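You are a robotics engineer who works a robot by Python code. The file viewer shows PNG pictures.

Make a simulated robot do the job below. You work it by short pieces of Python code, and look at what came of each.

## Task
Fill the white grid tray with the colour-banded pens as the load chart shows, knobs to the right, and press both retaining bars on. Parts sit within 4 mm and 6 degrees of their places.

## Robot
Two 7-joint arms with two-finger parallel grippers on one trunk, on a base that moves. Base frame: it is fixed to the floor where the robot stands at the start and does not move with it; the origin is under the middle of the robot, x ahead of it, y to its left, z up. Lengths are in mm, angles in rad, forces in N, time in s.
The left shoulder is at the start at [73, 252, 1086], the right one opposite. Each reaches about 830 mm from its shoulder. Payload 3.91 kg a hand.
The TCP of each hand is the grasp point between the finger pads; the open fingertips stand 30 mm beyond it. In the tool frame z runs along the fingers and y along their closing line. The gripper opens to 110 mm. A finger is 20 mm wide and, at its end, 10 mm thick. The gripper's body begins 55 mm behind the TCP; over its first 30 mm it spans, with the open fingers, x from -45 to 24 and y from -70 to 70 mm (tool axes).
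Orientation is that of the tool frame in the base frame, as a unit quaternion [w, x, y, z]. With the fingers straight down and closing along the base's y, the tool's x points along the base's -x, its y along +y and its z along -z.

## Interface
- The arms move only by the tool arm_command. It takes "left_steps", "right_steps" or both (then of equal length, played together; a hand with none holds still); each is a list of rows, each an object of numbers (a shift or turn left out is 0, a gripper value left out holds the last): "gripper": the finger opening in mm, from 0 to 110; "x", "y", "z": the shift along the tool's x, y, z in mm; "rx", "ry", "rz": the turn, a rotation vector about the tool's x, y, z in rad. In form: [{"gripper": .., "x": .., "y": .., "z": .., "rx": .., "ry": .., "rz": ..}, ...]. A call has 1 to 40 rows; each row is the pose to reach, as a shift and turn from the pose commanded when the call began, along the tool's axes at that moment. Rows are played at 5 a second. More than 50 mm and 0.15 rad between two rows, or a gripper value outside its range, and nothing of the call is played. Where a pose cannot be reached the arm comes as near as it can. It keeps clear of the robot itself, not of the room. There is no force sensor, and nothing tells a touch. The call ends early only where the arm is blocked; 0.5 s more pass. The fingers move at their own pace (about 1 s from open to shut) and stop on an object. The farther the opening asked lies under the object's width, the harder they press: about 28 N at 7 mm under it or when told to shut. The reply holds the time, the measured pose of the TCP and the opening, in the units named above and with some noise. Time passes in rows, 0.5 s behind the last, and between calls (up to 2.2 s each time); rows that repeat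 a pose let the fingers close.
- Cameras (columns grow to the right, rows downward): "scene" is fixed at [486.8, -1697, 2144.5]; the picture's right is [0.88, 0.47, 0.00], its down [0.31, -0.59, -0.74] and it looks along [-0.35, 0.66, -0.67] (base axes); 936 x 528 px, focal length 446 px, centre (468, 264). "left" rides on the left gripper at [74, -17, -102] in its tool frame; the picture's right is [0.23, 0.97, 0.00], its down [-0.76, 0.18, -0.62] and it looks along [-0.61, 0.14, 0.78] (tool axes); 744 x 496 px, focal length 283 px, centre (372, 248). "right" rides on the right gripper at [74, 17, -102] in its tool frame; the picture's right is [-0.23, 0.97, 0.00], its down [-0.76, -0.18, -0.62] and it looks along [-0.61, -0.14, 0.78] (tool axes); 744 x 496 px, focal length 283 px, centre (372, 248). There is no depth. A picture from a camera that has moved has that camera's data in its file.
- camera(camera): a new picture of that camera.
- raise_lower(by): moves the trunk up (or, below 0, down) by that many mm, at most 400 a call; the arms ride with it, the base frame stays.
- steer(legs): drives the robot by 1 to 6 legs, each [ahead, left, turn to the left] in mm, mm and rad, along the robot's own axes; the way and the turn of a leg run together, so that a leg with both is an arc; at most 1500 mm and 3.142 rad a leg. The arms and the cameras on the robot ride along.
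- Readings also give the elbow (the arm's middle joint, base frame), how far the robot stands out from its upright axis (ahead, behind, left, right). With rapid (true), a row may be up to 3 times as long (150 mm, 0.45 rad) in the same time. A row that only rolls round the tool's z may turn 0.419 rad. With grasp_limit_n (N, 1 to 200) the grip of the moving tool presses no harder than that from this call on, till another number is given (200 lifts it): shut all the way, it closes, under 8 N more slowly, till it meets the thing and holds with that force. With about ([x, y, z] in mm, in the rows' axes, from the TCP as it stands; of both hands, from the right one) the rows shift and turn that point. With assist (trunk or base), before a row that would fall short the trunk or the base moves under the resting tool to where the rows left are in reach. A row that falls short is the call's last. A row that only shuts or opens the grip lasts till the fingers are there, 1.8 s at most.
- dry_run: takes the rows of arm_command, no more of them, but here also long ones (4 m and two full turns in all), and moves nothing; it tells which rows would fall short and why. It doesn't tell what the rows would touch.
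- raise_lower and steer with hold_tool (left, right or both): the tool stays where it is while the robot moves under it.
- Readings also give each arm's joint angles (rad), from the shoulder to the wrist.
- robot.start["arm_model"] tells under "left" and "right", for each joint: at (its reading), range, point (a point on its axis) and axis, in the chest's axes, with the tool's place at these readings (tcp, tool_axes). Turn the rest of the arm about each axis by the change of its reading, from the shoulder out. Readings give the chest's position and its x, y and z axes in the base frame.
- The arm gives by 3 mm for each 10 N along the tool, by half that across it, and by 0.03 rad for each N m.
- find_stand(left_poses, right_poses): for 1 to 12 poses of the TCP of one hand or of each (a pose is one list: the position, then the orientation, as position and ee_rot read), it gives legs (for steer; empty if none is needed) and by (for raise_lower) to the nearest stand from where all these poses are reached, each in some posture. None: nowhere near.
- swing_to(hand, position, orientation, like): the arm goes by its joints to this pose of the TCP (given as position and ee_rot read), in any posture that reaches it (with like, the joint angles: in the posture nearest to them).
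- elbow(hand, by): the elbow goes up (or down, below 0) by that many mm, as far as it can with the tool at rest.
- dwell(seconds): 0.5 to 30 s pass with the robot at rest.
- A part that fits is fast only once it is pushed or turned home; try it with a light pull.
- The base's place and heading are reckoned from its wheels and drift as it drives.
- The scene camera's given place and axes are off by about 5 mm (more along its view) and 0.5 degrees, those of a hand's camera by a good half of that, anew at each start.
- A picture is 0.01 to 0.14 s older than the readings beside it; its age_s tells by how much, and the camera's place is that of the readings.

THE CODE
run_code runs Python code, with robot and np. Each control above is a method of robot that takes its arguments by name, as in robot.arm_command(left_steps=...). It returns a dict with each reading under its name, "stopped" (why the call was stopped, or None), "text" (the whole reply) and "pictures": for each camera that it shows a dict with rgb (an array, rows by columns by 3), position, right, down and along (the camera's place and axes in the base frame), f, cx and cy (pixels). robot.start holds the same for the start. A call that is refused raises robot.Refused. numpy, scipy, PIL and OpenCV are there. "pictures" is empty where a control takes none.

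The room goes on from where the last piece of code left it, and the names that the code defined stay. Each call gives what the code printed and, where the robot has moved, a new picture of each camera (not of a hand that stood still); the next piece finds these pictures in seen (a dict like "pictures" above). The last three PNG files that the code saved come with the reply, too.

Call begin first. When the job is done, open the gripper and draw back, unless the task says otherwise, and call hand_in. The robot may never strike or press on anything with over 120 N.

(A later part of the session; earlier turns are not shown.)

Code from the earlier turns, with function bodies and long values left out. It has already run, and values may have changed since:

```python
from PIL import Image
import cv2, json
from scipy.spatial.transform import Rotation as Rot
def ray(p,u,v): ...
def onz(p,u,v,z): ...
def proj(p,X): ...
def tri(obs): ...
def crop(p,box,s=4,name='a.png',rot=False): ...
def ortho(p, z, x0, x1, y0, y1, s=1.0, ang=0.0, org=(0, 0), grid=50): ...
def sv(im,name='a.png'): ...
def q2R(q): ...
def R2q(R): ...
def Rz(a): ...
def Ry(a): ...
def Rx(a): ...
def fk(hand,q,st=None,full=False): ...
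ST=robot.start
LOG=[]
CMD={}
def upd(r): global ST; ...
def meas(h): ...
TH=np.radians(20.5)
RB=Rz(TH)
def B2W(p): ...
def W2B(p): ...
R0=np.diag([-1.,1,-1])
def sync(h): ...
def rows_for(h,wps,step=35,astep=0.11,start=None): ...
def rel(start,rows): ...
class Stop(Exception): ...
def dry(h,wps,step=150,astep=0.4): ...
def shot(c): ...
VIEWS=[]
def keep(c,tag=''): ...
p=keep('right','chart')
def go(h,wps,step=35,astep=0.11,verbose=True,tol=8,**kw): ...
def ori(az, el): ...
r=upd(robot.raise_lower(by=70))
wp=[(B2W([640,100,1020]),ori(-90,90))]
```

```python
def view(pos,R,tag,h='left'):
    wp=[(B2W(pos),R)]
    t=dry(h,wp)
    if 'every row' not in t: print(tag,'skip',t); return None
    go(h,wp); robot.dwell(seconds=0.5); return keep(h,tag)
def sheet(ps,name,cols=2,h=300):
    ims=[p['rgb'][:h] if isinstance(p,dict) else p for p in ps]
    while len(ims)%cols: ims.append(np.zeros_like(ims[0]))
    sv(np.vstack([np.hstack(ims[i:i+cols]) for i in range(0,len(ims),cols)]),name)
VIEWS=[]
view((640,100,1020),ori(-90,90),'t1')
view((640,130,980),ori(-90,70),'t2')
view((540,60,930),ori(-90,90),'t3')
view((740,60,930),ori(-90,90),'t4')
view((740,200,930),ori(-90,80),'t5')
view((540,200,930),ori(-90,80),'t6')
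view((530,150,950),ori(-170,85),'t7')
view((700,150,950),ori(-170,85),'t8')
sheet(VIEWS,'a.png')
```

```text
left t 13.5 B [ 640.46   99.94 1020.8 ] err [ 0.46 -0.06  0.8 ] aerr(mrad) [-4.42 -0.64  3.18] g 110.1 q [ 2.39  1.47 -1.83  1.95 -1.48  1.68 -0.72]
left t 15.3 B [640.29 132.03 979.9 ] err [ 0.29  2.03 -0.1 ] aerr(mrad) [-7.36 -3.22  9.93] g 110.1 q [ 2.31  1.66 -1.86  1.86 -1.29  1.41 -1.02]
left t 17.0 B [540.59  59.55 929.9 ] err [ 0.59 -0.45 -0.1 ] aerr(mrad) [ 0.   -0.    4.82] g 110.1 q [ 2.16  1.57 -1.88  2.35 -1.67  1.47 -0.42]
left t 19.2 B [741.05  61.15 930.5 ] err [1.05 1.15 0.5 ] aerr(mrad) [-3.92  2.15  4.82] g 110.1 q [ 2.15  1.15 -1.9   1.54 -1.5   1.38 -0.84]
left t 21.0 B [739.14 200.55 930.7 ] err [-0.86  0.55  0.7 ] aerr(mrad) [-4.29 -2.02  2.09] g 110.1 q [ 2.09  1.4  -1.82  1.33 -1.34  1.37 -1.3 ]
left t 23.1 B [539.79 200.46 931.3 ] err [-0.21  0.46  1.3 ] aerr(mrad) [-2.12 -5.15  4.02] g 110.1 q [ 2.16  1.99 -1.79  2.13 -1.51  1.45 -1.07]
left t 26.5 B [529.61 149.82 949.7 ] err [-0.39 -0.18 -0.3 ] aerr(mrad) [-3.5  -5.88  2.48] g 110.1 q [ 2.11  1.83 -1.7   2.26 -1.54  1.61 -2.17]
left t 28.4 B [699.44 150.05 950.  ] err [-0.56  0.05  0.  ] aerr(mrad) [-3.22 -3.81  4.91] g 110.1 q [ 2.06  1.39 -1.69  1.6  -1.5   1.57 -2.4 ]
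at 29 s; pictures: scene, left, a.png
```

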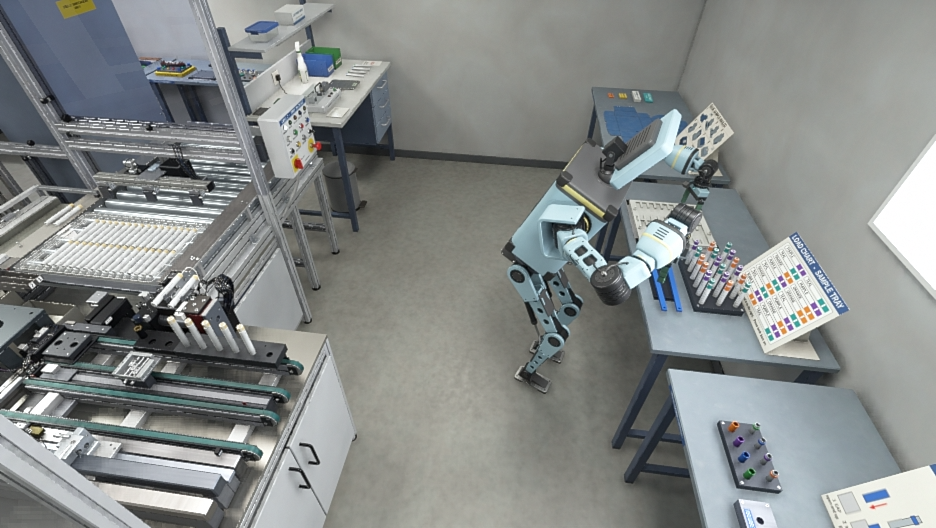

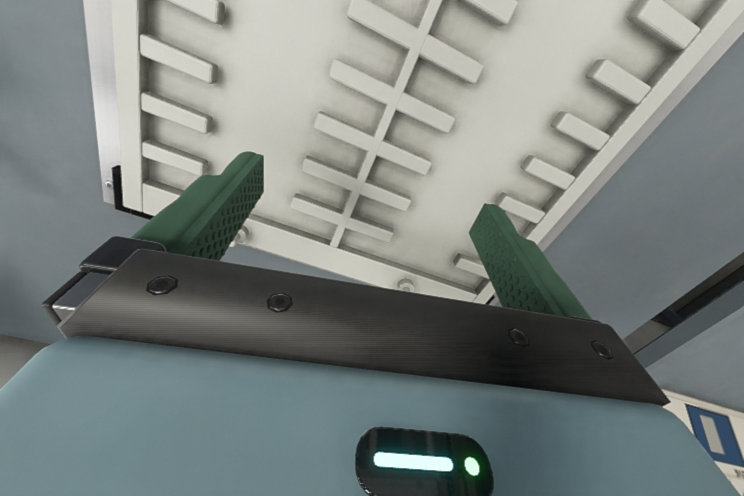

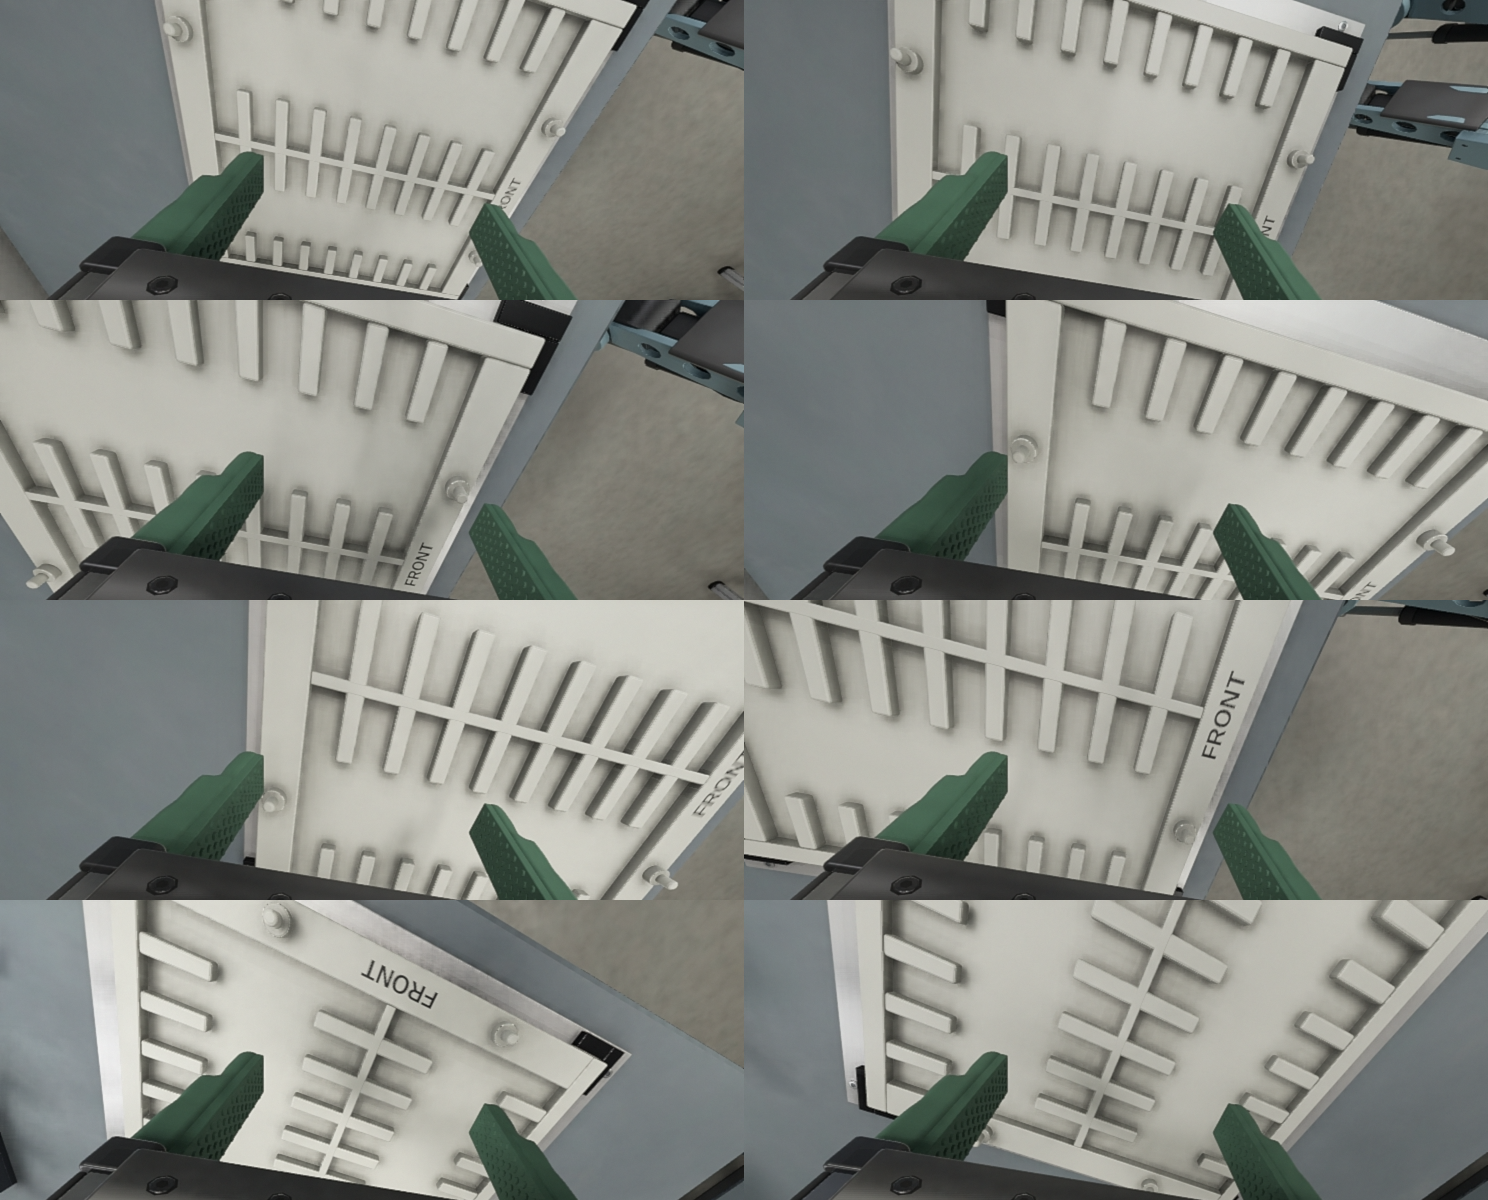

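```python
def ob(p,z,x0,x1,y0,y1,s=2,grid=50): return ortho(p,z,x0,x1,y0,y1,s,TH,(0,0),grid)
sheet([ob(VIEWS[i],835,440,850,-50,350,1.8) for i in (0,1,6,7)],'a.png')
for i in (0,2): 
    p=VIEWS[i]; pt,Rt=p['tcp']; print(Rt.T@(p['position']-pt), Rt.T@p['right'],Rt.T@p['down'],Rt.T@p['along'],p['age_s'])
```

```text
[  71.29  -17.25 -102.97] [ 0.23  0.97 -0.  ] [-0.76  0.18 -0.62] [-0.61  0.14  0.78] 0.049
[  71.44  -18.03 -104.5 ] [ 0.23  0.97 -0.  ] [-0.76  0.18 -0.62] [-0.61  0.14  0.78] 0.037
at 29 s; pictures: a.png
```

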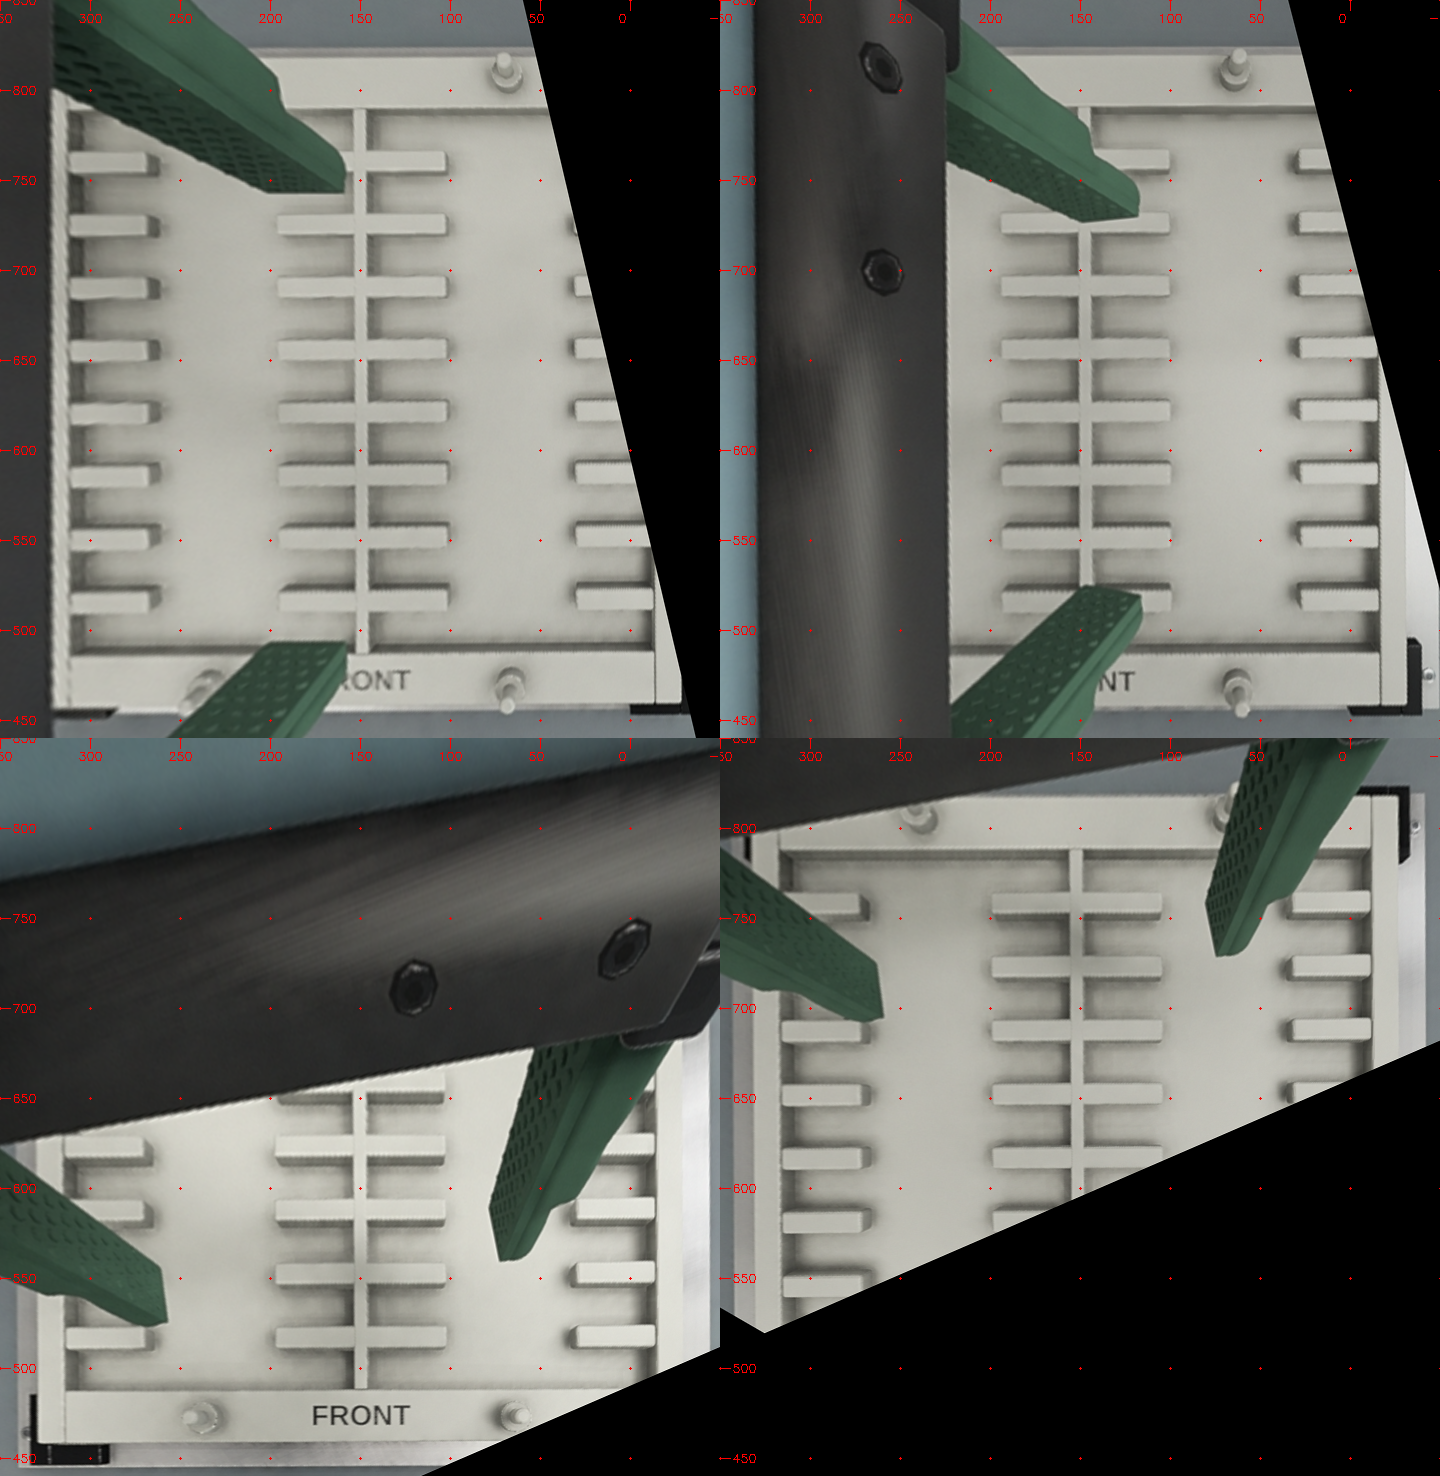

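```python
np.set_printoptions(precision=3)
for p in VIEWS:
    pt,Rt=p['tcp']; print(Rt.T@(p['position']-pt), Rt.T@p['along'], Rt.T@p['right'])
for i in range(5):
    p=shot('left'); print(p['position'],p['along'],ST['left_position'],ST['left_ee_rot'],ST['t'])
np.set_printoptions(precision=2)
n0=len(VIEWS)
view((700,100,1000),ori(-90,70),'r0')
view((715,-60,960),ori(-90,20),'r1')
view((715,-150,1040),ori(-90,40),'r2')
view((715,-270,1050),ori(-90,55),'r3')
view((680,-280,1060),ori(-170,85),'r4')
view((540,-280,1040),ori(-170,85),'r5')
view((520,-150,960),ori(-90,60),'b1')
view((520,-350,960),ori(-90,65),'b2')
sheet(VIEWS[n0:],'a.png')
```

```text
[  71.293  -17.255 -102.975] [-0.608  0.141  0.781] [ 0.225  0.974 -0.   ]
[  74.814  -16.781 -102.057] [-0.611  0.14   0.779] [ 0.223  0.975 -0.   ]
[  71.442  -18.031 -104.5  ] [-0.606  0.143  0.783] [ 0.228  0.974 -0.001]
[  73.154  -19.024 -101.255] [-0.608  0.141  0.781] [0.228 0.974 0.002]
[  72.159  -16.51  -102.872] [-0.608  0.141  0.781] [0.228 0.974 0.002]
[  70.552  -17.982 -102.2  ] [-0.607  0.143  0.782] [ 0.229  0.973 -0.001]
[  73.189  -16.975 -104.275] [-0.605  0.142  0.783] [ 0.227  0.974 -0.001]
[  73.45   -15.583 -104.241] [-0.606  0.143  0.783] [ 0.226  0.974 -0.002]
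[ 555.   339.5 1060.1] [ 0.391  0.395 -0.831] [602.6, 385.5, 950.0] [-0.04, -0.265, 0.963, -0.013] 28.4
[ 555.   339.5 1060.1] [ 0.391  0.395 -0.831] [602.6, 385.5, 950.0] [-0.04, -0.265, 0.963, -0.013] 28.4
[ 555.   339.5 1060.1] [ 0.391  0.395 -0.831] [602.6, 385.5, 950.0] [-0.04, -0.265, 0.963, -0.013] 28.4
[ 555.   339.5 1060.1] [ 0.391  0.395 -0.831] [602.6, 385.5, 950.0] [-0.04, -0.265, 0.963, -0.013] 28.4
[ 555.   339.5 1060.1] [ 0.391  0.395 -0.831] [602.6, 385.5, 950.0] [-0.04, -0.265, 0.963, -0.013] 28.4
left t 31.8 B [ 699.84  100.58 1001.4 ] err [-0.16  0.58  1.4 ] aerr(mrad) [ 0.64 -0.92  6.19] g 110.1 q [ 2.05  1.45 -1.54  1.66 -1.27  1.45 -1.01]
left t 34.3 B [714.53 -60.03 961.2 ] err [-0.47 -0.03  1.2 ] aerr(mrad) [-2.87 -1.78  8.41] g 110.1 q [ 1.65  1.28 -1.51  1.57 -0.32  0.86 -1.65]
left t 36.0 B [ 715.5  -149.65 1040.6 ] err [0.5  0.35 0.6 ] aerr(mrad) [ 0.99 -1.85  5.43] g 110.1 q [ 2.1   1.1  -1.67  1.68 -0.91  0.89 -0.86]
left t 37.9 B [ 717.32 -269.58 1053.7 ] err [2.32 0.42 3.7 ] aerr(mrad) [-4.23  1.1   7.54] g 110.1 q [ 2.27  0.69 -1.82  1.5  -1.07  0.96 -0.53]
left t 41.7 B [ 682.11 -278.94 1062.3 ] err [2.11 1.06 2.3 ] aerr(mrad) [ 1.04  1.73 -1.64] g 110.1 q [ 2.29  0.37 -1.77  1.26 -1.2   1.58 -1.75]
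left t 43.5 B [ 542.93 -281.99 1042.  ] err [ 2.93 -1.99  2.  ] aerr(mrad) [-1.41 -4.06  0.45] g 110.1 q [ 2.38  0.45 -1.76  1.81 -1.18  1.44 -1.3 ]
left t 47.3 B [ 521.24 -149.83  961.8 ] err [1.24 0.17 1.8 ] aerr(mrad) [-3.45 -2.64  3.8 ] g 110.1 q [ 2.29  1.18 -1.96  2.41 -1.61  0.88  0.01]
left t 49.5 B [ 523.03 -350.35  962.6 ] err [ 3.03 -0.35  2.6 ] aerr(mrad) [-1.53 -1.15  3.72] g 110.1 q [ 2.2   0.45 -1.85  1.97 -1.62  0.91  0.34]
at 50 s; pictures: scene, left, a.png
```

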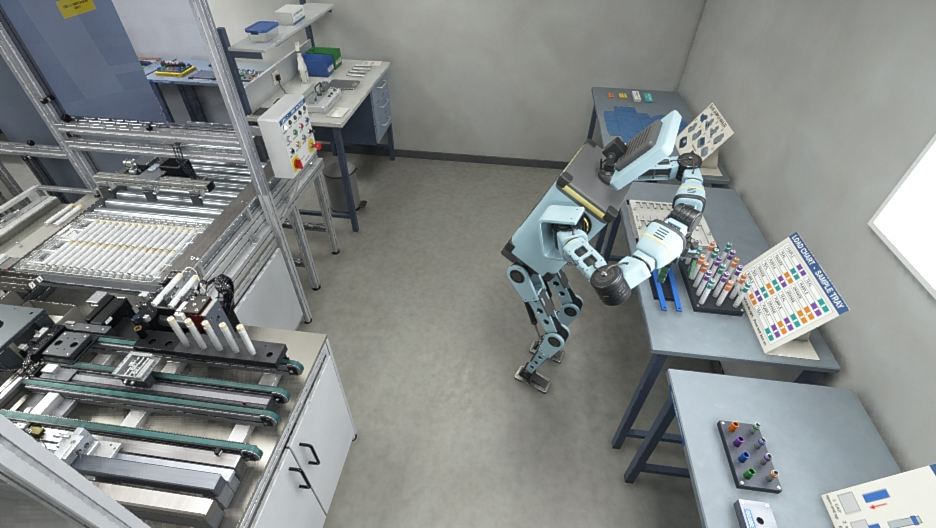

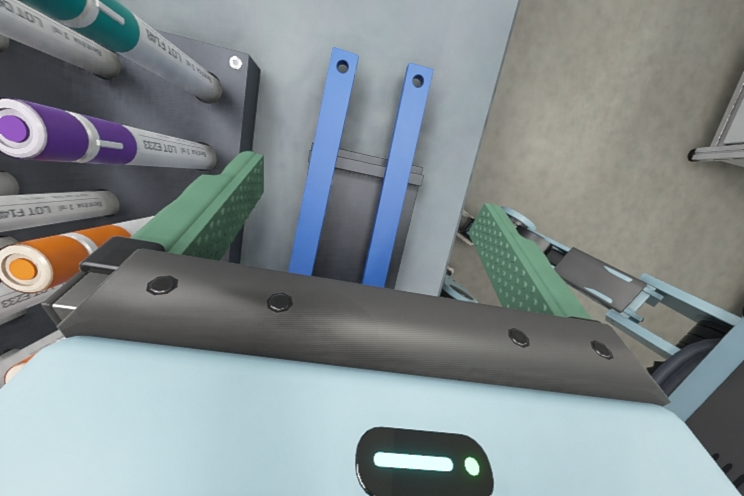

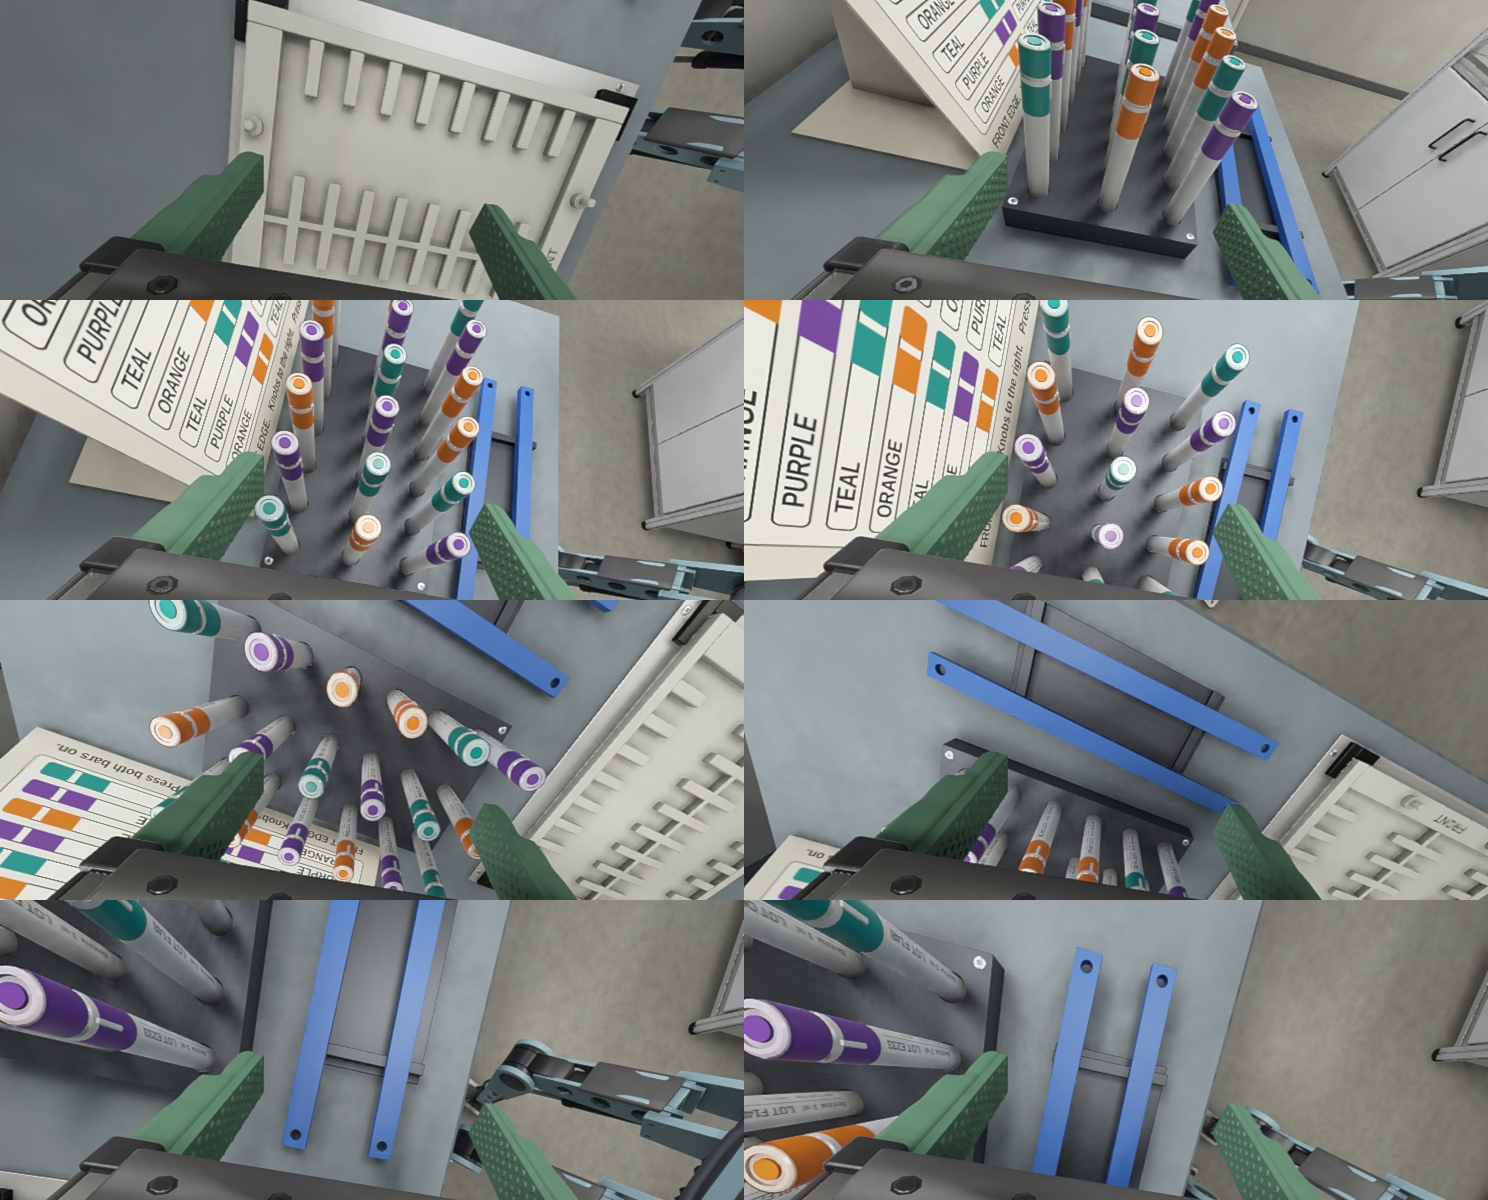

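```python
go('left',[(B2W([500,-350,1020]),ori(-90,65)),(B2W([560,-50,1040]),ori(-90,65))])
np.set_printoptions(precision=4)
for i in range(8):
    upd(robot.dwell(seconds=0.5)); p=shot('left'); pt,Rt=meas('left')
    print(p['position'],p['along'],ST['left_position'],ST['left_ee_rot'],ST['t'],np.round(Rt.T@(p['position']-pt),1),ST['chest position'])
np.set_printoptions(precision=2)
print(CMD['left'][0])
```

```text
left t 52.7 B [ 560.97  -49.28 1041.3 ] err [0.97 0.72 1.3 ] aerr(mrad) [-3.86  1.45  0.3 ] g 110.1 q [ 2.29  1.45 -1.69  2.28 -1.27  1.27 -0.39]
[ 567.1  134.  1166.3] [-0.2108  0.1543 -0.9653] [543.1, 149.8, 1041.3] [0.123, 0.803, -0.555, 0.179] 53.2 [  74.1  -17.  -103.3] [200.2, -144.3, 1168.3]
[ 567.2  133.9 1166.3] [-0.2106  0.1542 -0.9654] [541.9, 148.7, 1042.1] [0.123, 0.803, -0.555, 0.179] 53.7 [  73.3  -18.6 -102.8] [200.2, -144.3, 1168.3]
[ 567.2  133.9 1166.3] [-0.2106  0.1542 -0.9654] [541.9, 148.7, 1042.1] [0.123, 0.803, -0.555, 0.179] 54.2 [  73.3  -18.6 -102.8] [200.2, -144.3, 1168.3]
[ 567.2  133.9 1166.3] [-0.2106  0.1542 -0.9654] [541.9, 148.7, 1042.0] [0.123, 0.803, -0.555, 0.179] 54.7 [  73.3  -18.6 -102.9] [200.2, -144.3, 1168.3]
[ 567.2  133.9 1166.3] [-0.2106  0.1541 -0.9654] [541.9, 148.7, 1042.0] [0.123, 0.803, -0.555, 0.179] 55.2 [  73.3  -18.6 -102.9] [200.2, -144.3, 1168.3]
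[ 567.2  134.  1166.3] [-0.2106  0.1541 -0.9654] [541.9, 148.7, 1042.0] [0.123, 0.803, -0.555, 0.179] 55.7 [  73.3  -18.6 -102.9] [200.2, -144.3, 1168.3]
[ 567.2  134.  1166.3] [-0.2106  0.1541 -0.9654] [541.9, 148.7, 1042.0] [0.123, 0.803, -0.555, 0.179] 56.2 [  73.3  -18.6 -102.9] [200.2, -144.3, 1168.3]
[ 567.2  133.9 1166.3] [-0.2106  0.1541 -0.9654] [541.9, 148.7, 1042.0] [0.123, 0.803, -0.555, 0.179] 56.7 [  73.3  -18.6 -102.9] [200.2, -144.3, 1168.3]
[ 542.05  149.28 1040.  ]
at 57 s; pictures: scene, left
```

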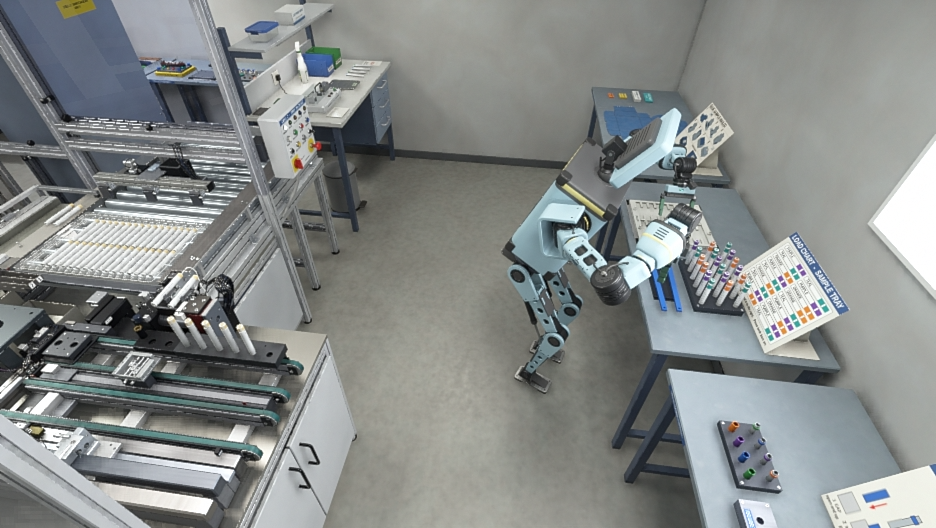

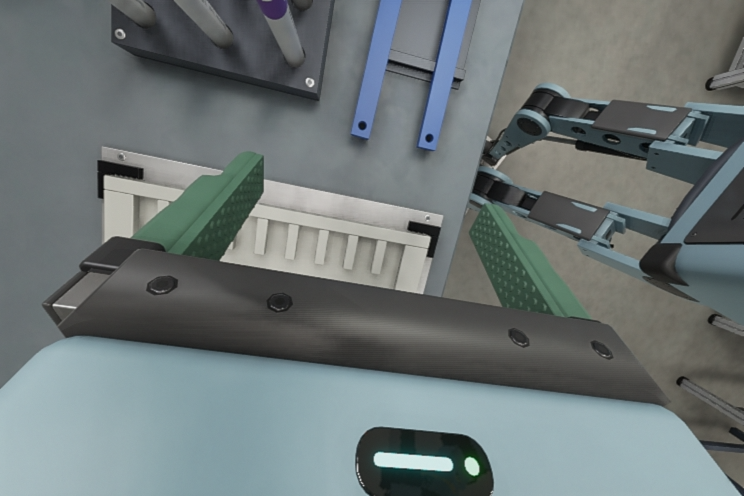

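```python
from scipy.optimize import least_squares
from scipy.ndimage import map_coordinates, gaussian_filter
keep('left','mid')
def mount(h):
    s=1 if h=='left' else -1; ya=np.arcsin(0.2285); pi_=np.arcsin(0.6237)
    rad=np.array([np.cos(ya),-s*np.sin(ya),0]); rt=np.array([s*np.sin(ya),np.cos(ya),0])
    al=-np.sin(pi_)*rad+np.array([0,0,np.cos(pi_)]); dn=np.cross(al,rt)
    return 76*rad+[0,0,-102.2],np.stack([rt,dn,al],1)
def camR(p):
    M=np.stack([p['right'],p['down'],p['along']],1); u,s,vt=np.linalg.svd(M); return u@vt
def tcp_of(p,h='left'):
    t,Rm=mount(h); Rt=camR(p)@Rm.T; return np.array(p['position'])-Rt@t,Rt
e=np.array([np.r_[p['tcp'][1].T@(tcp_of(p)[0]-p['tcp'][0]),1000*Rot.from_matrix(p['tcp'][1].T@tcp_of(p)[1]).as_rotvec()] for p in VIEWS])
print(e.mean(0),e.std(0))
CAL={'left':np.zeros(7),'right':np.zeros(7)}
def cal(p,c=None,h=None):
    h=h or p.get('cam','left'); c=CAL[h] if c is None else c
    Rc=camR(p); q=dict(p); R2=Rc@Rot.from_rotvec(c[3:6]/1000).as_matrix()
    q['position']=np.array(p['position'])+Rc@c[:3]; q['right'],q['down'],q['along']=R2.T; q['f']=p['f']*(1+c[6]/1000); return q
GM=np.zeros((496,744),np.uint8)
cv2.fillPoly(GM,[np.array([(0,365),(38,300),(98,236),(128,232),(198,168),(245,144),(270,148),(270,200),(234,258),(480,286),(464,232),(482,198),(507,200),(547,248),(603,316),(684,396),(744,436),(744,496),(0,496)])],1)
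def tray_edges(T):
    cx,cy,a,z,pit,w,l1,l2,L,c=T; S=[]
    for k in range(8):
        u=(k-3.5)*pit
        for s in (-1,1):
            for sv_ in (-1,1):
                for v in (14,24,34,L-34,L-24,L-14): S.append((u+s*w/2,sv_*v,s,0))
        for sv_ in (-1,1):
            S.append((u,sv_*l1,0,sv_)); S.append((u,sv_*l2,0,-sv_))
    for k in range(9):
        u=(k-4)*pit
        for sv_ in (-1,1):
            for du in (-3,3): S.append((u+du,sv_*c,0,sv_)); S.append((u+du,sv_*L,0,-sv_))
    S=np.array(S); Rr=RB@Rz(a/1000)
    X=B2W([cx,cy,z])+np.c_[S[:,:2],np.zeros(len(S))]@Rr.T; N=np.c_[S[:,2:],np.zeros(len(S))]@Rr.T
    return X,N
def gray(p):
    if 'gray' not in p: p['gray']=gaussian_filter(p['rgb'].astype(float).mean(2),0.6)
    return p['gray']
def find_edges(p,q,X,N,rng,thr=4,mask=GM):
    uv=proj(q,X); Tn=np.cross(N,[0,0,1.]); t=proj(q,X+Tn)-uv; t/=np.linalg.norm(t,axis=1)[:,None]
    n=np.c_[-t[:,1],t[:,0]]; n*=np.sign(((proj(q,X+N)-uv)*n).sum(1))[:,None]
    ok=(uv[:,0]>8)&(uv[:,0]<736)&(uv[:,1]>8)&(uv[:,1]<480)&((X-q['position'])@q['along']>20)
    ok[ok]&=mask[uv[ok,1].astype(int),uv[ok,0].astype(int)]==0
    ss=np.arange(-rng-1,rng+1.01,0.25); out=[]; g=gray(p)
    for i in np.where(ok)[0]:
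        pts=uv[i]+ss[:,None,None]*n[i]+np.array([-1.5,0,1.5])[None,:,None]*t[i]
        pr=map_coordinates(g,[pts[...,1]-.5,pts[...,0]-.5],order=1).mean(1)
        d=-(pr[4:]-pr[:-4]); j=d.argmax()
        if d[j]>thr and 0<j<len(d)-1:
            j0,j1=max(0,j-4),min(len(d),j+5); ww=np.clip(d[j0:j1]-0.6*d[j],0,None); o=(ss[2:-2][j0:j1]*ww).sum()/ww.sum()
            out.append((i,*(uv[i]+o*n[i]),*n[i]))
    return np.array(out).reshape(-1,5)
T=np.array([638,149,0,835,35,11,47,118,162,3.5]); c=np.zeros(7)
TV=[p for p in VIEWS if p['tag'][0]=='t' or p['tag']=='r0']
for rng in (6,4,3,2,2):
    X,N=tray_edges(T); E=[find_edges(p,cal(p,c),X,N,rng) for p in TV]
    def res(v):
        X,N=tray_edges(v[:10]); cc=np.r_[v[10:16],0]
        return np.concatenate([((proj(cal(p,cc),X[e[:,0].astype(int)])-e[:,1:3])*e[:,3:5]).sum(1) for p,e in zip(TV,E)]+[v[10:13]/10,v[13:16]/20])
    s=least_squares(res,np.r_[T,c[:6]],loss='soft_l1',f_scale=0.4); T=s.x[:10]; c=np.r_[s.x[10:16],0]
    print(T,c,[len(e) for e in E],np.median(abs(s.fun)))
```

```text
[-1.    0.06 -0.94 -0.43  0.15  1.63] [1.27 0.93 1.01 1.84 2.07 2.23]
[639.52 150.69   3.73 840.83  33.99  10.91  45.47 116.07 158.94   3.39] [-0.65  4.25  4.22  6.44 -3.55  0.77  0.  ] [218, 172, 92, 140, 149, 72, 122, 154, 183] 0.4779827610499205
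[639.64 150.84   2.03 839.69  33.96  10.98  45.43 115.67 158.32   3.37] [-0.74  3.4   6.02  5.92 -3.84  2.59  0.  ] [214, 168, 133, 137, 160, 132, 119, 164, 182] 0.47625175563000577
[639.71 150.89   1.74 839.62  33.96  10.97  45.42 115.7  158.26   3.37] [-0.77  3.41  6.11  5.96 -4.07  2.75  0.  ] [215, 169, 133, 137, 160, 131, 112, 164, 181] 0.4697937300768251
[639.77 150.91   0.99 839.2   33.94  10.94  45.39 115.64 158.12   3.36] [-0.9   3.03  6.6   5.58 -4.18  3.17  0.  ] [215, 163, 133, 104, 160, 131, 104, 164, 182] 0.41297114815960073
[639.82 150.94   0.63 838.96  33.92  10.94  45.38 115.59 158.05   3.35] [-1.04  2.87  6.87  5.51 -4.09  3.56  0.  ] [215, 160, 133, 88, 161, 131, 96, 164, 182] 0.39011826833899904
at 57 s; pictures: none, as the robot has not moved
```

```python
X,N=tray_edges(T); ims=[]
for p,e in zip(TV,E):
    q=cal(p,c); uv=proj(q,X[e[:,0].astype(int)]); r=((uv-e[:,1:3])*e[:,3:5]).sum(1)
    A=e[:,3:5]; sh=np.linalg.lstsq(A,r,rcond=None)[0]
    print(p['tag'],np.median(abs(r)),'shift',sh,'after',np.median(abs(r-A@sh)))
    im=p['rgb'].copy()
    for a,rr,n in zip(uv,r,e[:,3:5]):
        b=a-n*rr*10; cv2.line(im,tuple(a.astype(int)),tuple(b.astype(int)),(255,0,0),1); cv2.circle(im,tuple(a.astype(int)),1,(0,0,255),-1)
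    ims.append(im[:300])
sheet(ims[:8],'a.png')
```

```text
t1 0.20453017786578523 shift [-0.18  0.03] after 0.18828974601957216
t2 0.6518201332850185 shift [-0.07  2.19] after 0.11012057547020199
t3 0.46005512037891744 shift [ 0.25 -0.54] after 0.23412496167310176
t4 1.6883561443627917 shift [1.76 1.15] after 0.2273316195246889
t5 0.31615226005957725 shift [-0.22 -0.05] after 0.23040960669305377
t6 0.3208542844908393 shift [0.22 0.11] after 0.30688900517817364
t7 0.6695840427546949 shift [1.71 1.27] after 0.22526890031210145
t8 0.33702929116704994 shift [-0.15 -0.39] after 0.19231057897927037
r0 0.3882653741636256 shift [-0.25 -0.49] after 0.11416454685275895
at 57 s; pictures: a.png
```

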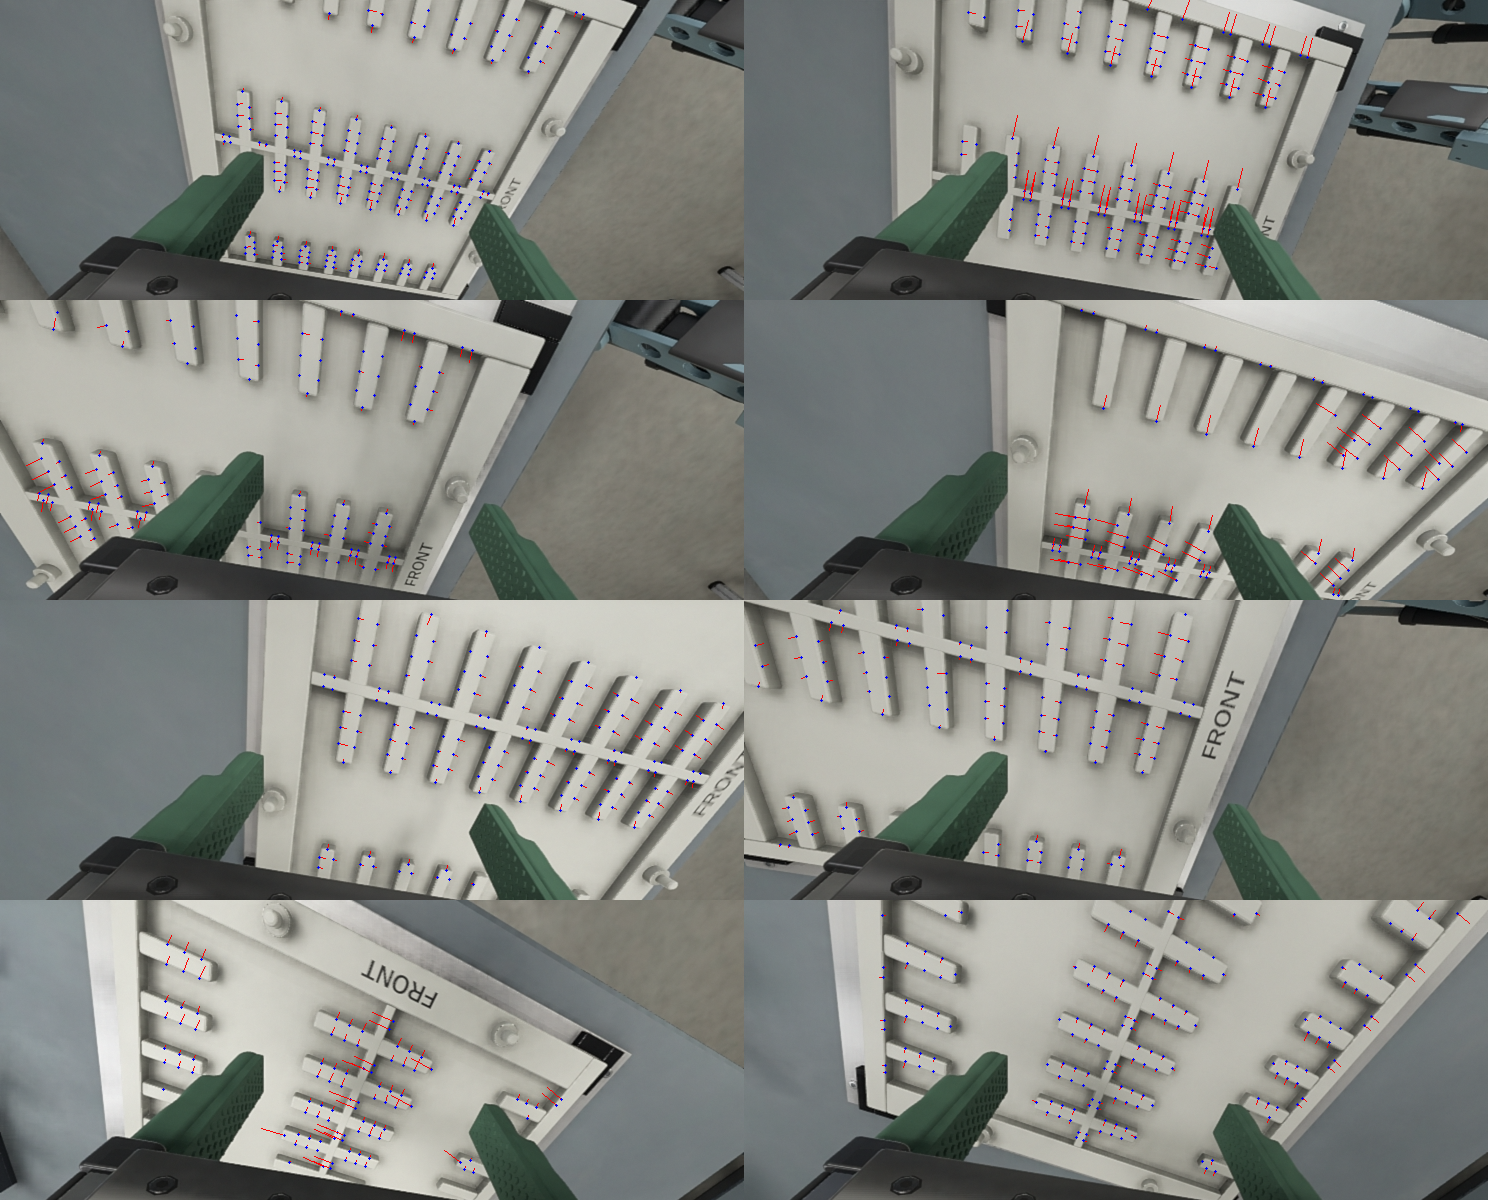

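```python
cm={'t1':((640,100,1020),ori(-90,90)),'t2':((640,130,980),ori(-90,70)),'t3':((540,60,930),ori(-90,90)),'t4':((740,60,930),ori(-90,90)),'t5':((740,200,930),ori(-90,80)),'t6':((540,200,930),ori(-90,80)),'t7':((530,150,950),ori(-170,85)),'t8':((700,150,950),ori(-170,85)),'r0':((700,100,1000),ori(-90,70)),
'r1':((715,-60,960),ori(-90,20)),'r2':((715,-150,1040),ori(-90,40)),'r3':((715,-270,1050),ori(-90,55)),'r4':((680,-280,1060),ori(-170,85)),'r5':((540,-280,1040),ori(-170,85)),'b1':((520,-150,960),ori(-90,60)),'b2':((520,-350,960),ori(-90,65)),'mid':((560,-50,1040),ori(-90,65))}
for p in VIEWS: p['cmd']=(B2W(cm[p['tag']][0]),cm[p['tag']][1])
T[4]=34.
D=np.tile(c[:6],(len(TV),1)); k1=0;df=0
def projd(q,X,k1):
    uv=proj(q,X); d=(uv-[q['cx'],q['cy']])/q['f']; return uv+d*(d**2).sum(-1,keepdims=True)*k1*q['f']
for rng in (5,3,2):
    X,N=tray_edges(T); E=[find_edges(p,cal(p,np.r_[d,0]),X,N,rng) for p,d in zip(TV,D)]
    def res(v):
        X,N=tray_edges(np.r_[T[:5],v[:5]]); DD=v[7:].reshape(-1,6)
        return np.concatenate([((projd(cal(p,np.r_[d,v[6]]),X[e[:,0].astype(int)],v[5]/1000)-e[:,1:3])*e[:,3:5]).sum(1) for p,e,d in zip(TV,E,DD)])
    s=least_squares(res,np.r_[T[5:],0,0,D.ravel()],loss='soft_l1',f_scale=0.3); T[5:]=s.x[:5]; D=s.x[7:].reshape(-1,6)
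    print(T,s.x[5:7],np.median(abs(s.fun)))
print(D)
for p in VIEWS:
    a=tcp_of(p); print(p['tag'],W2B(a[0]-p['cmd'][0]),W2B(p['tcp'][0]-p['cmd'][0]),W2B(Rot.from_matrix(a[1]@p['cmd'][1].T).as_rotvec())*1000,W2B(Rot.from_matrix(p['tcp'][1]@p['cmd'][1].T).as_rotvec())*1000)
```

```text
[639.82 150.94   0.63 838.96  34.    11.01  45.48 115.81 158.21   3.39] [0.75 1.45] 0.15932864375619998
[639.82 150.94   0.63 838.96  34.    11.01  45.5  115.8  158.2    3.39] [0.86 1.95] 0.16545891978595684
[639.82 150.94   0.63 838.96  34.    11.01  45.5  115.8  158.2    3.39] [0.8  1.74] 0.1617061780002037
[[-0.93  2.25  4.91  2.4  -4.87  3.54]
 [-0.73  4.46  4.92  2.59 -5.44  3.23]
 [-1.    3.42  6.47  9.49 -3.2   4.15]
 [ 0.27  3.6   5.98  4.71 -3.05  3.5 ]
 [-1.04  3.26  5.43  5.27 -5.97  1.79]
 [-1.04  3.63  5.35  5.41 -2.53  6.19]
 [-0.25  3.19  6.89  3.23 -0.28  4.05]
 [-0.88  1.94  6.12  1.99 -4.57  1.98]
 [-1.03  1.66  5.52  2.7  -5.06  3.01]]
t1 [0.56 2.77 1.62] [ 0.46 -0.06  0.8 ] [-3.72 -0.47 -0.12] [-4.42 -0.64  3.18]
t2 [0.02 1.8  0.17] [ 0.29  2.03 -0.1 ] [-3.25 -4.18  4.12] [-7.36 -3.22  9.93]
t3 [1.23 1.91 2.06] [ 0.59 -0.45 -0.1 ] [-1.91  0.27  4.64] [0.   0.   4.82]
t4 [ 2.94  2.08 -0.43] [1.05 1.15 0.5 ] [-3.12  0.04  4.48] [-3.92  2.15  4.82]
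t5 [-1.55  2.65  1.1 ] [-0.86  0.55  0.7 ] [-2.65 -3.63  2.31] [-4.29 -2.02  2.09]
t6 [0.29 3.81 0.7 ] [-0.21  0.46  1.3 ] [-2.32 -4.58  4.6 ] [-2.12 -5.15  4.02]
t7 [0.24 0.26 1.53] [-0.39 -0.18 -0.3 ] [-4.02 -3.26  1.41] [-3.5  -5.88  2.48]
t8 [-0.37  1.93  1.87] [-0.56  0.05  0.  ] [-1.85 -1.4   2.3 ] [-3.22 -3.81  4.91]
r0 [-0.45  3.76  2.53] [-0.16  0.58  1.4 ] [-0.31 -0.87  0.91] [ 0.64 -0.92  6.19]
r1 [0.72 1.   2.04] [-0.47 -0.03  1.2 ] [-2.1  -1.61  7.25] [-2.87 -1.78  8.41]
r2 [-0.3   2.03  2.76] [0.5  0.35 0.6 ] [-1.65 -1.34  1.16] [ 0.99 -1.85  5.43]
r3 [0.97 1.95 4.22] [2.32 0.42 3.7 ] [-3.12 -0.9   5.1 ] [-4.23  1.1   7.54]
r4 [0.63 1.24 1.9 ] [2.11 1.06 2.3 ] [-2.11 -1.94  0.9 ] [ 1.04  1.73 -1.64]
r5 [ 4.57 -2.29  3.38] [ 2.93 -1.99  2.  ] [-2.92 -0.44  2.69] [-1.41 -4.06  0.45]
b1 [0.88 0.57 1.3 ] [1.24 0.17 1.8 ] [-2.24 -3.79  1.08] [-3.45 -2.64  3.8 ]
b2 [2.14 0.71 2.43] [ 3.03 -0.35  2.6 ] [-2.88 -0.69 -0.77] [-1.53 -1.15  3.72]
mid [0.71 0.41 2.37] [-0.34 -0.49  2.  ] [-1.79  0.62  0.71] [-1.53 -1.15  3.72]
at 57 s; pictures: none, as the robot has not moved
```

```python
CAL['left']=np.r_[D.mean(0),0]
V={p['tag']:p for p in VIEWS}
cv=lambda t: cal(V[t])
print(W2B(tri([(cv('r1'),1245-744,99),(cv('r2'),457,543-300),(cv('r4'),531,779-600)])[0]))
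print(W2B(tri([(cv('r1'),1034-744,42),(cv('r2'),269,508-300),])[0]))
print(W2B(tri([(cv('r3'),1238-744,356-300),(cv('r4'),167,610-600),])[0]))
print(W2B(tri([(cv('r3'),1150-744,330-300),(cv('r4'),165,731-600),])[0]))
for nm,o in dict(h1=[('b1',295,234),('mid',362,125)],h2=[('b1',381,246),('mid',429,138),('r5',1266-744,148)],h3=[('b2',343,66),('r5',940-744,68)],h4=[('b2',418,81),('r3',1294-744,119)],
   s1=[('mid',309,82),('r1',1190-744,236),('r4',502,130)],s2=[('mid',120,34),('r1',1013-744,201)],s3=[('b2',236,62),('r5',949-744,155)],p1=[('mid',428,217),('r5',1334-744,153),('r0',620,87)],p2=[('mid',122,156),('t8',109,184)]).items():
    X,e=tri([(cv(t),u,v) for t,u,v in o]); print(nm,W2B(X),e)
t,Rm=mount('left'); 
for cc in (np.zeros(7),CAL['left']):
    q=cal(dict(position=t,right=Rm[:,0],down=Rm[:,1],along=Rm[:,2],f=283.2,cx=372,cy=248),cc)
    print(proj(q,[[10,-55,30],[-10,-55,30],[10,55,30],[-10,55,30]]))
im=Image.fromarray(V['t1']['rgb']); a=im.crop((220,140,290,210)).resize((700,700),Image.BICUBIC); b=im.crop((455,190,525,260)).resize((700,700),Image.BICUBIC)
sv(np.hstack([np.array(a),np.array(b)]))
```

```text
[ 644.91 -170.99  974.25]
[ 776.59 -169.76  974.63]
[ 645.14 -407.69  977.54]
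[ 709.93 -409.66  973.95]
h1 [ 569.61 -126.48  841.9 ] [[0.4, 0.3], [-0.3, -0.3]]
h2 [ 496.49 -129.37  843.83] [[0.8, 0.9], [-0.2, -0.3], [-0.6, 0.3]]
h3 [ 554.67 -449.02  842.25] [[0.1, -0.1], [0.1, 0.1]]
h4 [ 496.43 -451.98  841.95] [[0.0, 0.7], [0.0, -0.4]]
s1 [ 626.99 -150.84  851.36] [[0.4, 0.7], [0.5, -0.3], [-0.7, 0.6]]
s2 [ 795.71 -151.42  849.83] [[0.0, 0.0], [-0.0, -0.0]]
s3 [ 626.45 -429.91  853.87] [[-1.1, 0.3], [-0.3, -0.8]]
p1 [469.81 -42.71 824.91] [[-0.5, 1.6], [0.4, -0.9], [0.2, -2.2]]
p2 [811.74 -43.56 821.76] [[0.4, 0.1], [-0.1, 0.4]]
[[265.9  164.22]
 [265.86 199.98]
 [475.68 209.31]
 [460.17 238.34]]
[[263.94 155.8 ]
 [264.23 193.73]
 [482.18 202.69]
 [465.81 233.41]]
at 57 s; pictures: a.png
```

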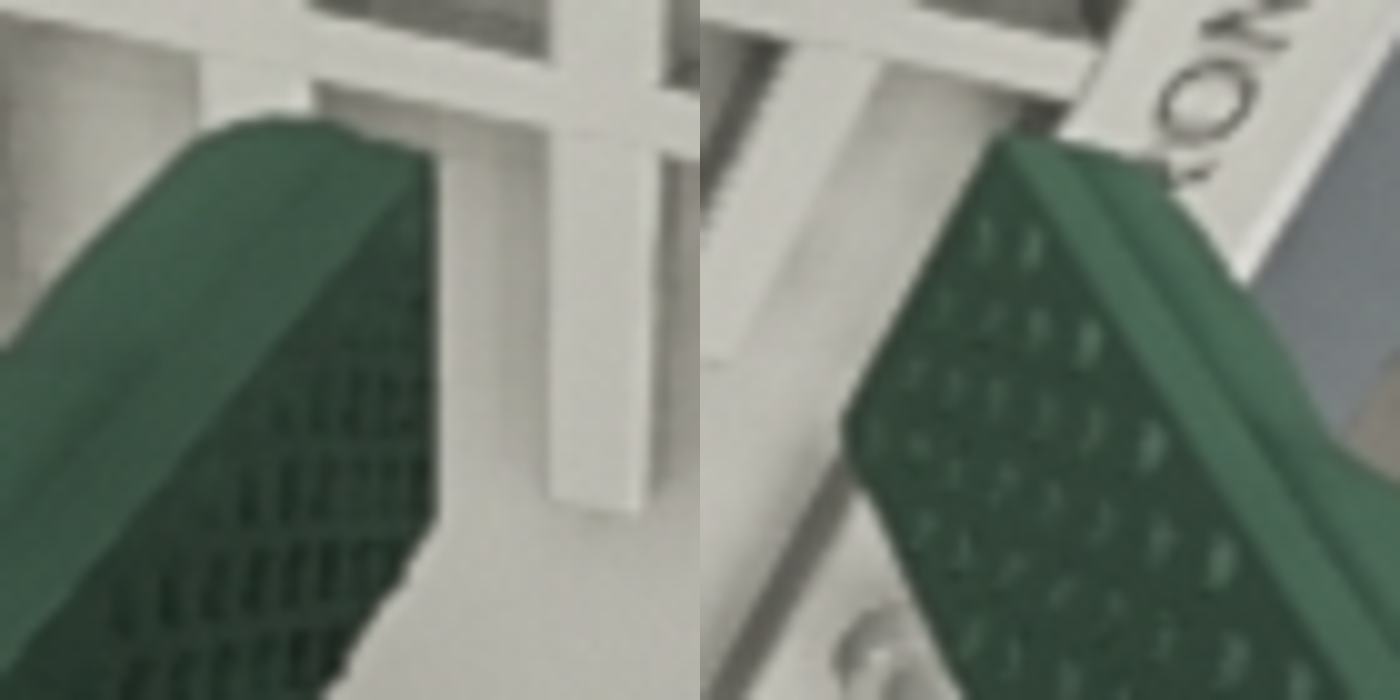

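```python
def patch(q,X,half=12,s=8):
    b=W2B(X); return ob(q,X[2],b[0]-half,b[0]+half,b[1]-half,b[1]+half,s,0)
def circ(q,X,feat,r0,pol,rng=(2.5,1.5,1.0),rfree=True):
    # fit a level circle near X; pol=+1: feature image is higher inside. returns centre, radius, rms
    F=feat; X=np.array(X,float); r=r0; an=np.linspace(0,2*np.pi,32,endpoint=False); U=np.c_[np.cos(an),np.sin(an),0*an]
    for g in rng:
        ss=np.arange(-g-0.5,g+0.51,0.1); pts=X+(r+ss)[None,:,None]*U[:,None,:]; uv=proj(q,pts)
        pr=map_coordinates(F,[uv[...,1]-.5,uv[...,0]-.5],order=1); d=-pol*(pr[:,8:]-pr[:,:-8]); j=d.argmax(1); rr=r+ss[4:-4][j]; st=d.max(1)
        Pp=X[:2]+rr[:,None]*U[:,:2]; w=np.clip(st/np.median(st),0,1)
        s=least_squares(lambda v:w*(np.linalg.norm(Pp-v[:2],axis=1)-(v[2] if rfree else r0)),[X[0],X[1],r],loss='cauchy',f_scale=0.2)
        X[:2]=s.x[:2]; r=s.x[2] if rfree else r0
    return X,r,np.median(abs(s.fun)),np.median(st)
def sat(p):
    if 'sat' not in p: a=p['rgb'].astype(float); p['sat']=gaussian_filter(a.max(2)-a.min(2),0.5)
    return p['sat']
def blue(p):
    if 'blue' not in p: p['blue']=gaussian_filter(p['rgb'][...,2].astype(float),0.5)
    return p['blue']
def visible(q,X,m=8,mask=GM):
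    uv=proj(q,X)
    if (X-q['position'])@q['along']<20 or not(m<uv[0]<744-m and m<uv[1]<496-m): return False
    return mask[int(uv[1])-m:int(uv[1])+m,int(uv[0])-m:int(uv[0])+m].sum()==0
PT={('pen',i,j):B2W([645+65.5*i,-170-47.8*j,974.5]) for i in range(3) for j in range(6)}
PT.update({('h',1):B2W([569.6,-126.5,842]),('h',2):B2W([496.5,-129.4,842]),('h',3):B2W([554.7,-449,842]),('h',4):B2W([496.4,-452,842])})
OBS=[]; tiles=[]
for k,X in PT.items():
    for vi,p in enumerate(VIEWS):
        q=cal(p); d=q['position']-X
        if not visible(q,X) or d[2]/np.linalg.norm(d)<0.55: continue
        Xc,r,rms,st=circ(q,X,sat(p),4.3,1) if k[0]=='pen' else circ(q,X,blue(p),5,-1)
        ok=rms<0.2 and (3.5<r<5.2 if k[0]=='pen' else 4<r<6)
        if ok: OBS.append((k,vi,proj(q,Xc)))
        im=patch(q,Xc,12,5); cv2.circle(im,(60,60),int(r*5),(255,0,0) if not ok else (255,255,0),1); cv2.putText(im,p['tag']+' %.1f'%r,(0,10),0,0.4,(255,0,0)); tiles.append(im)
print(len(OBS),len(tiles)); sheet(tiles,'a.png',12)
```

```text
43 48
at 57 s; pictures: a.png
```

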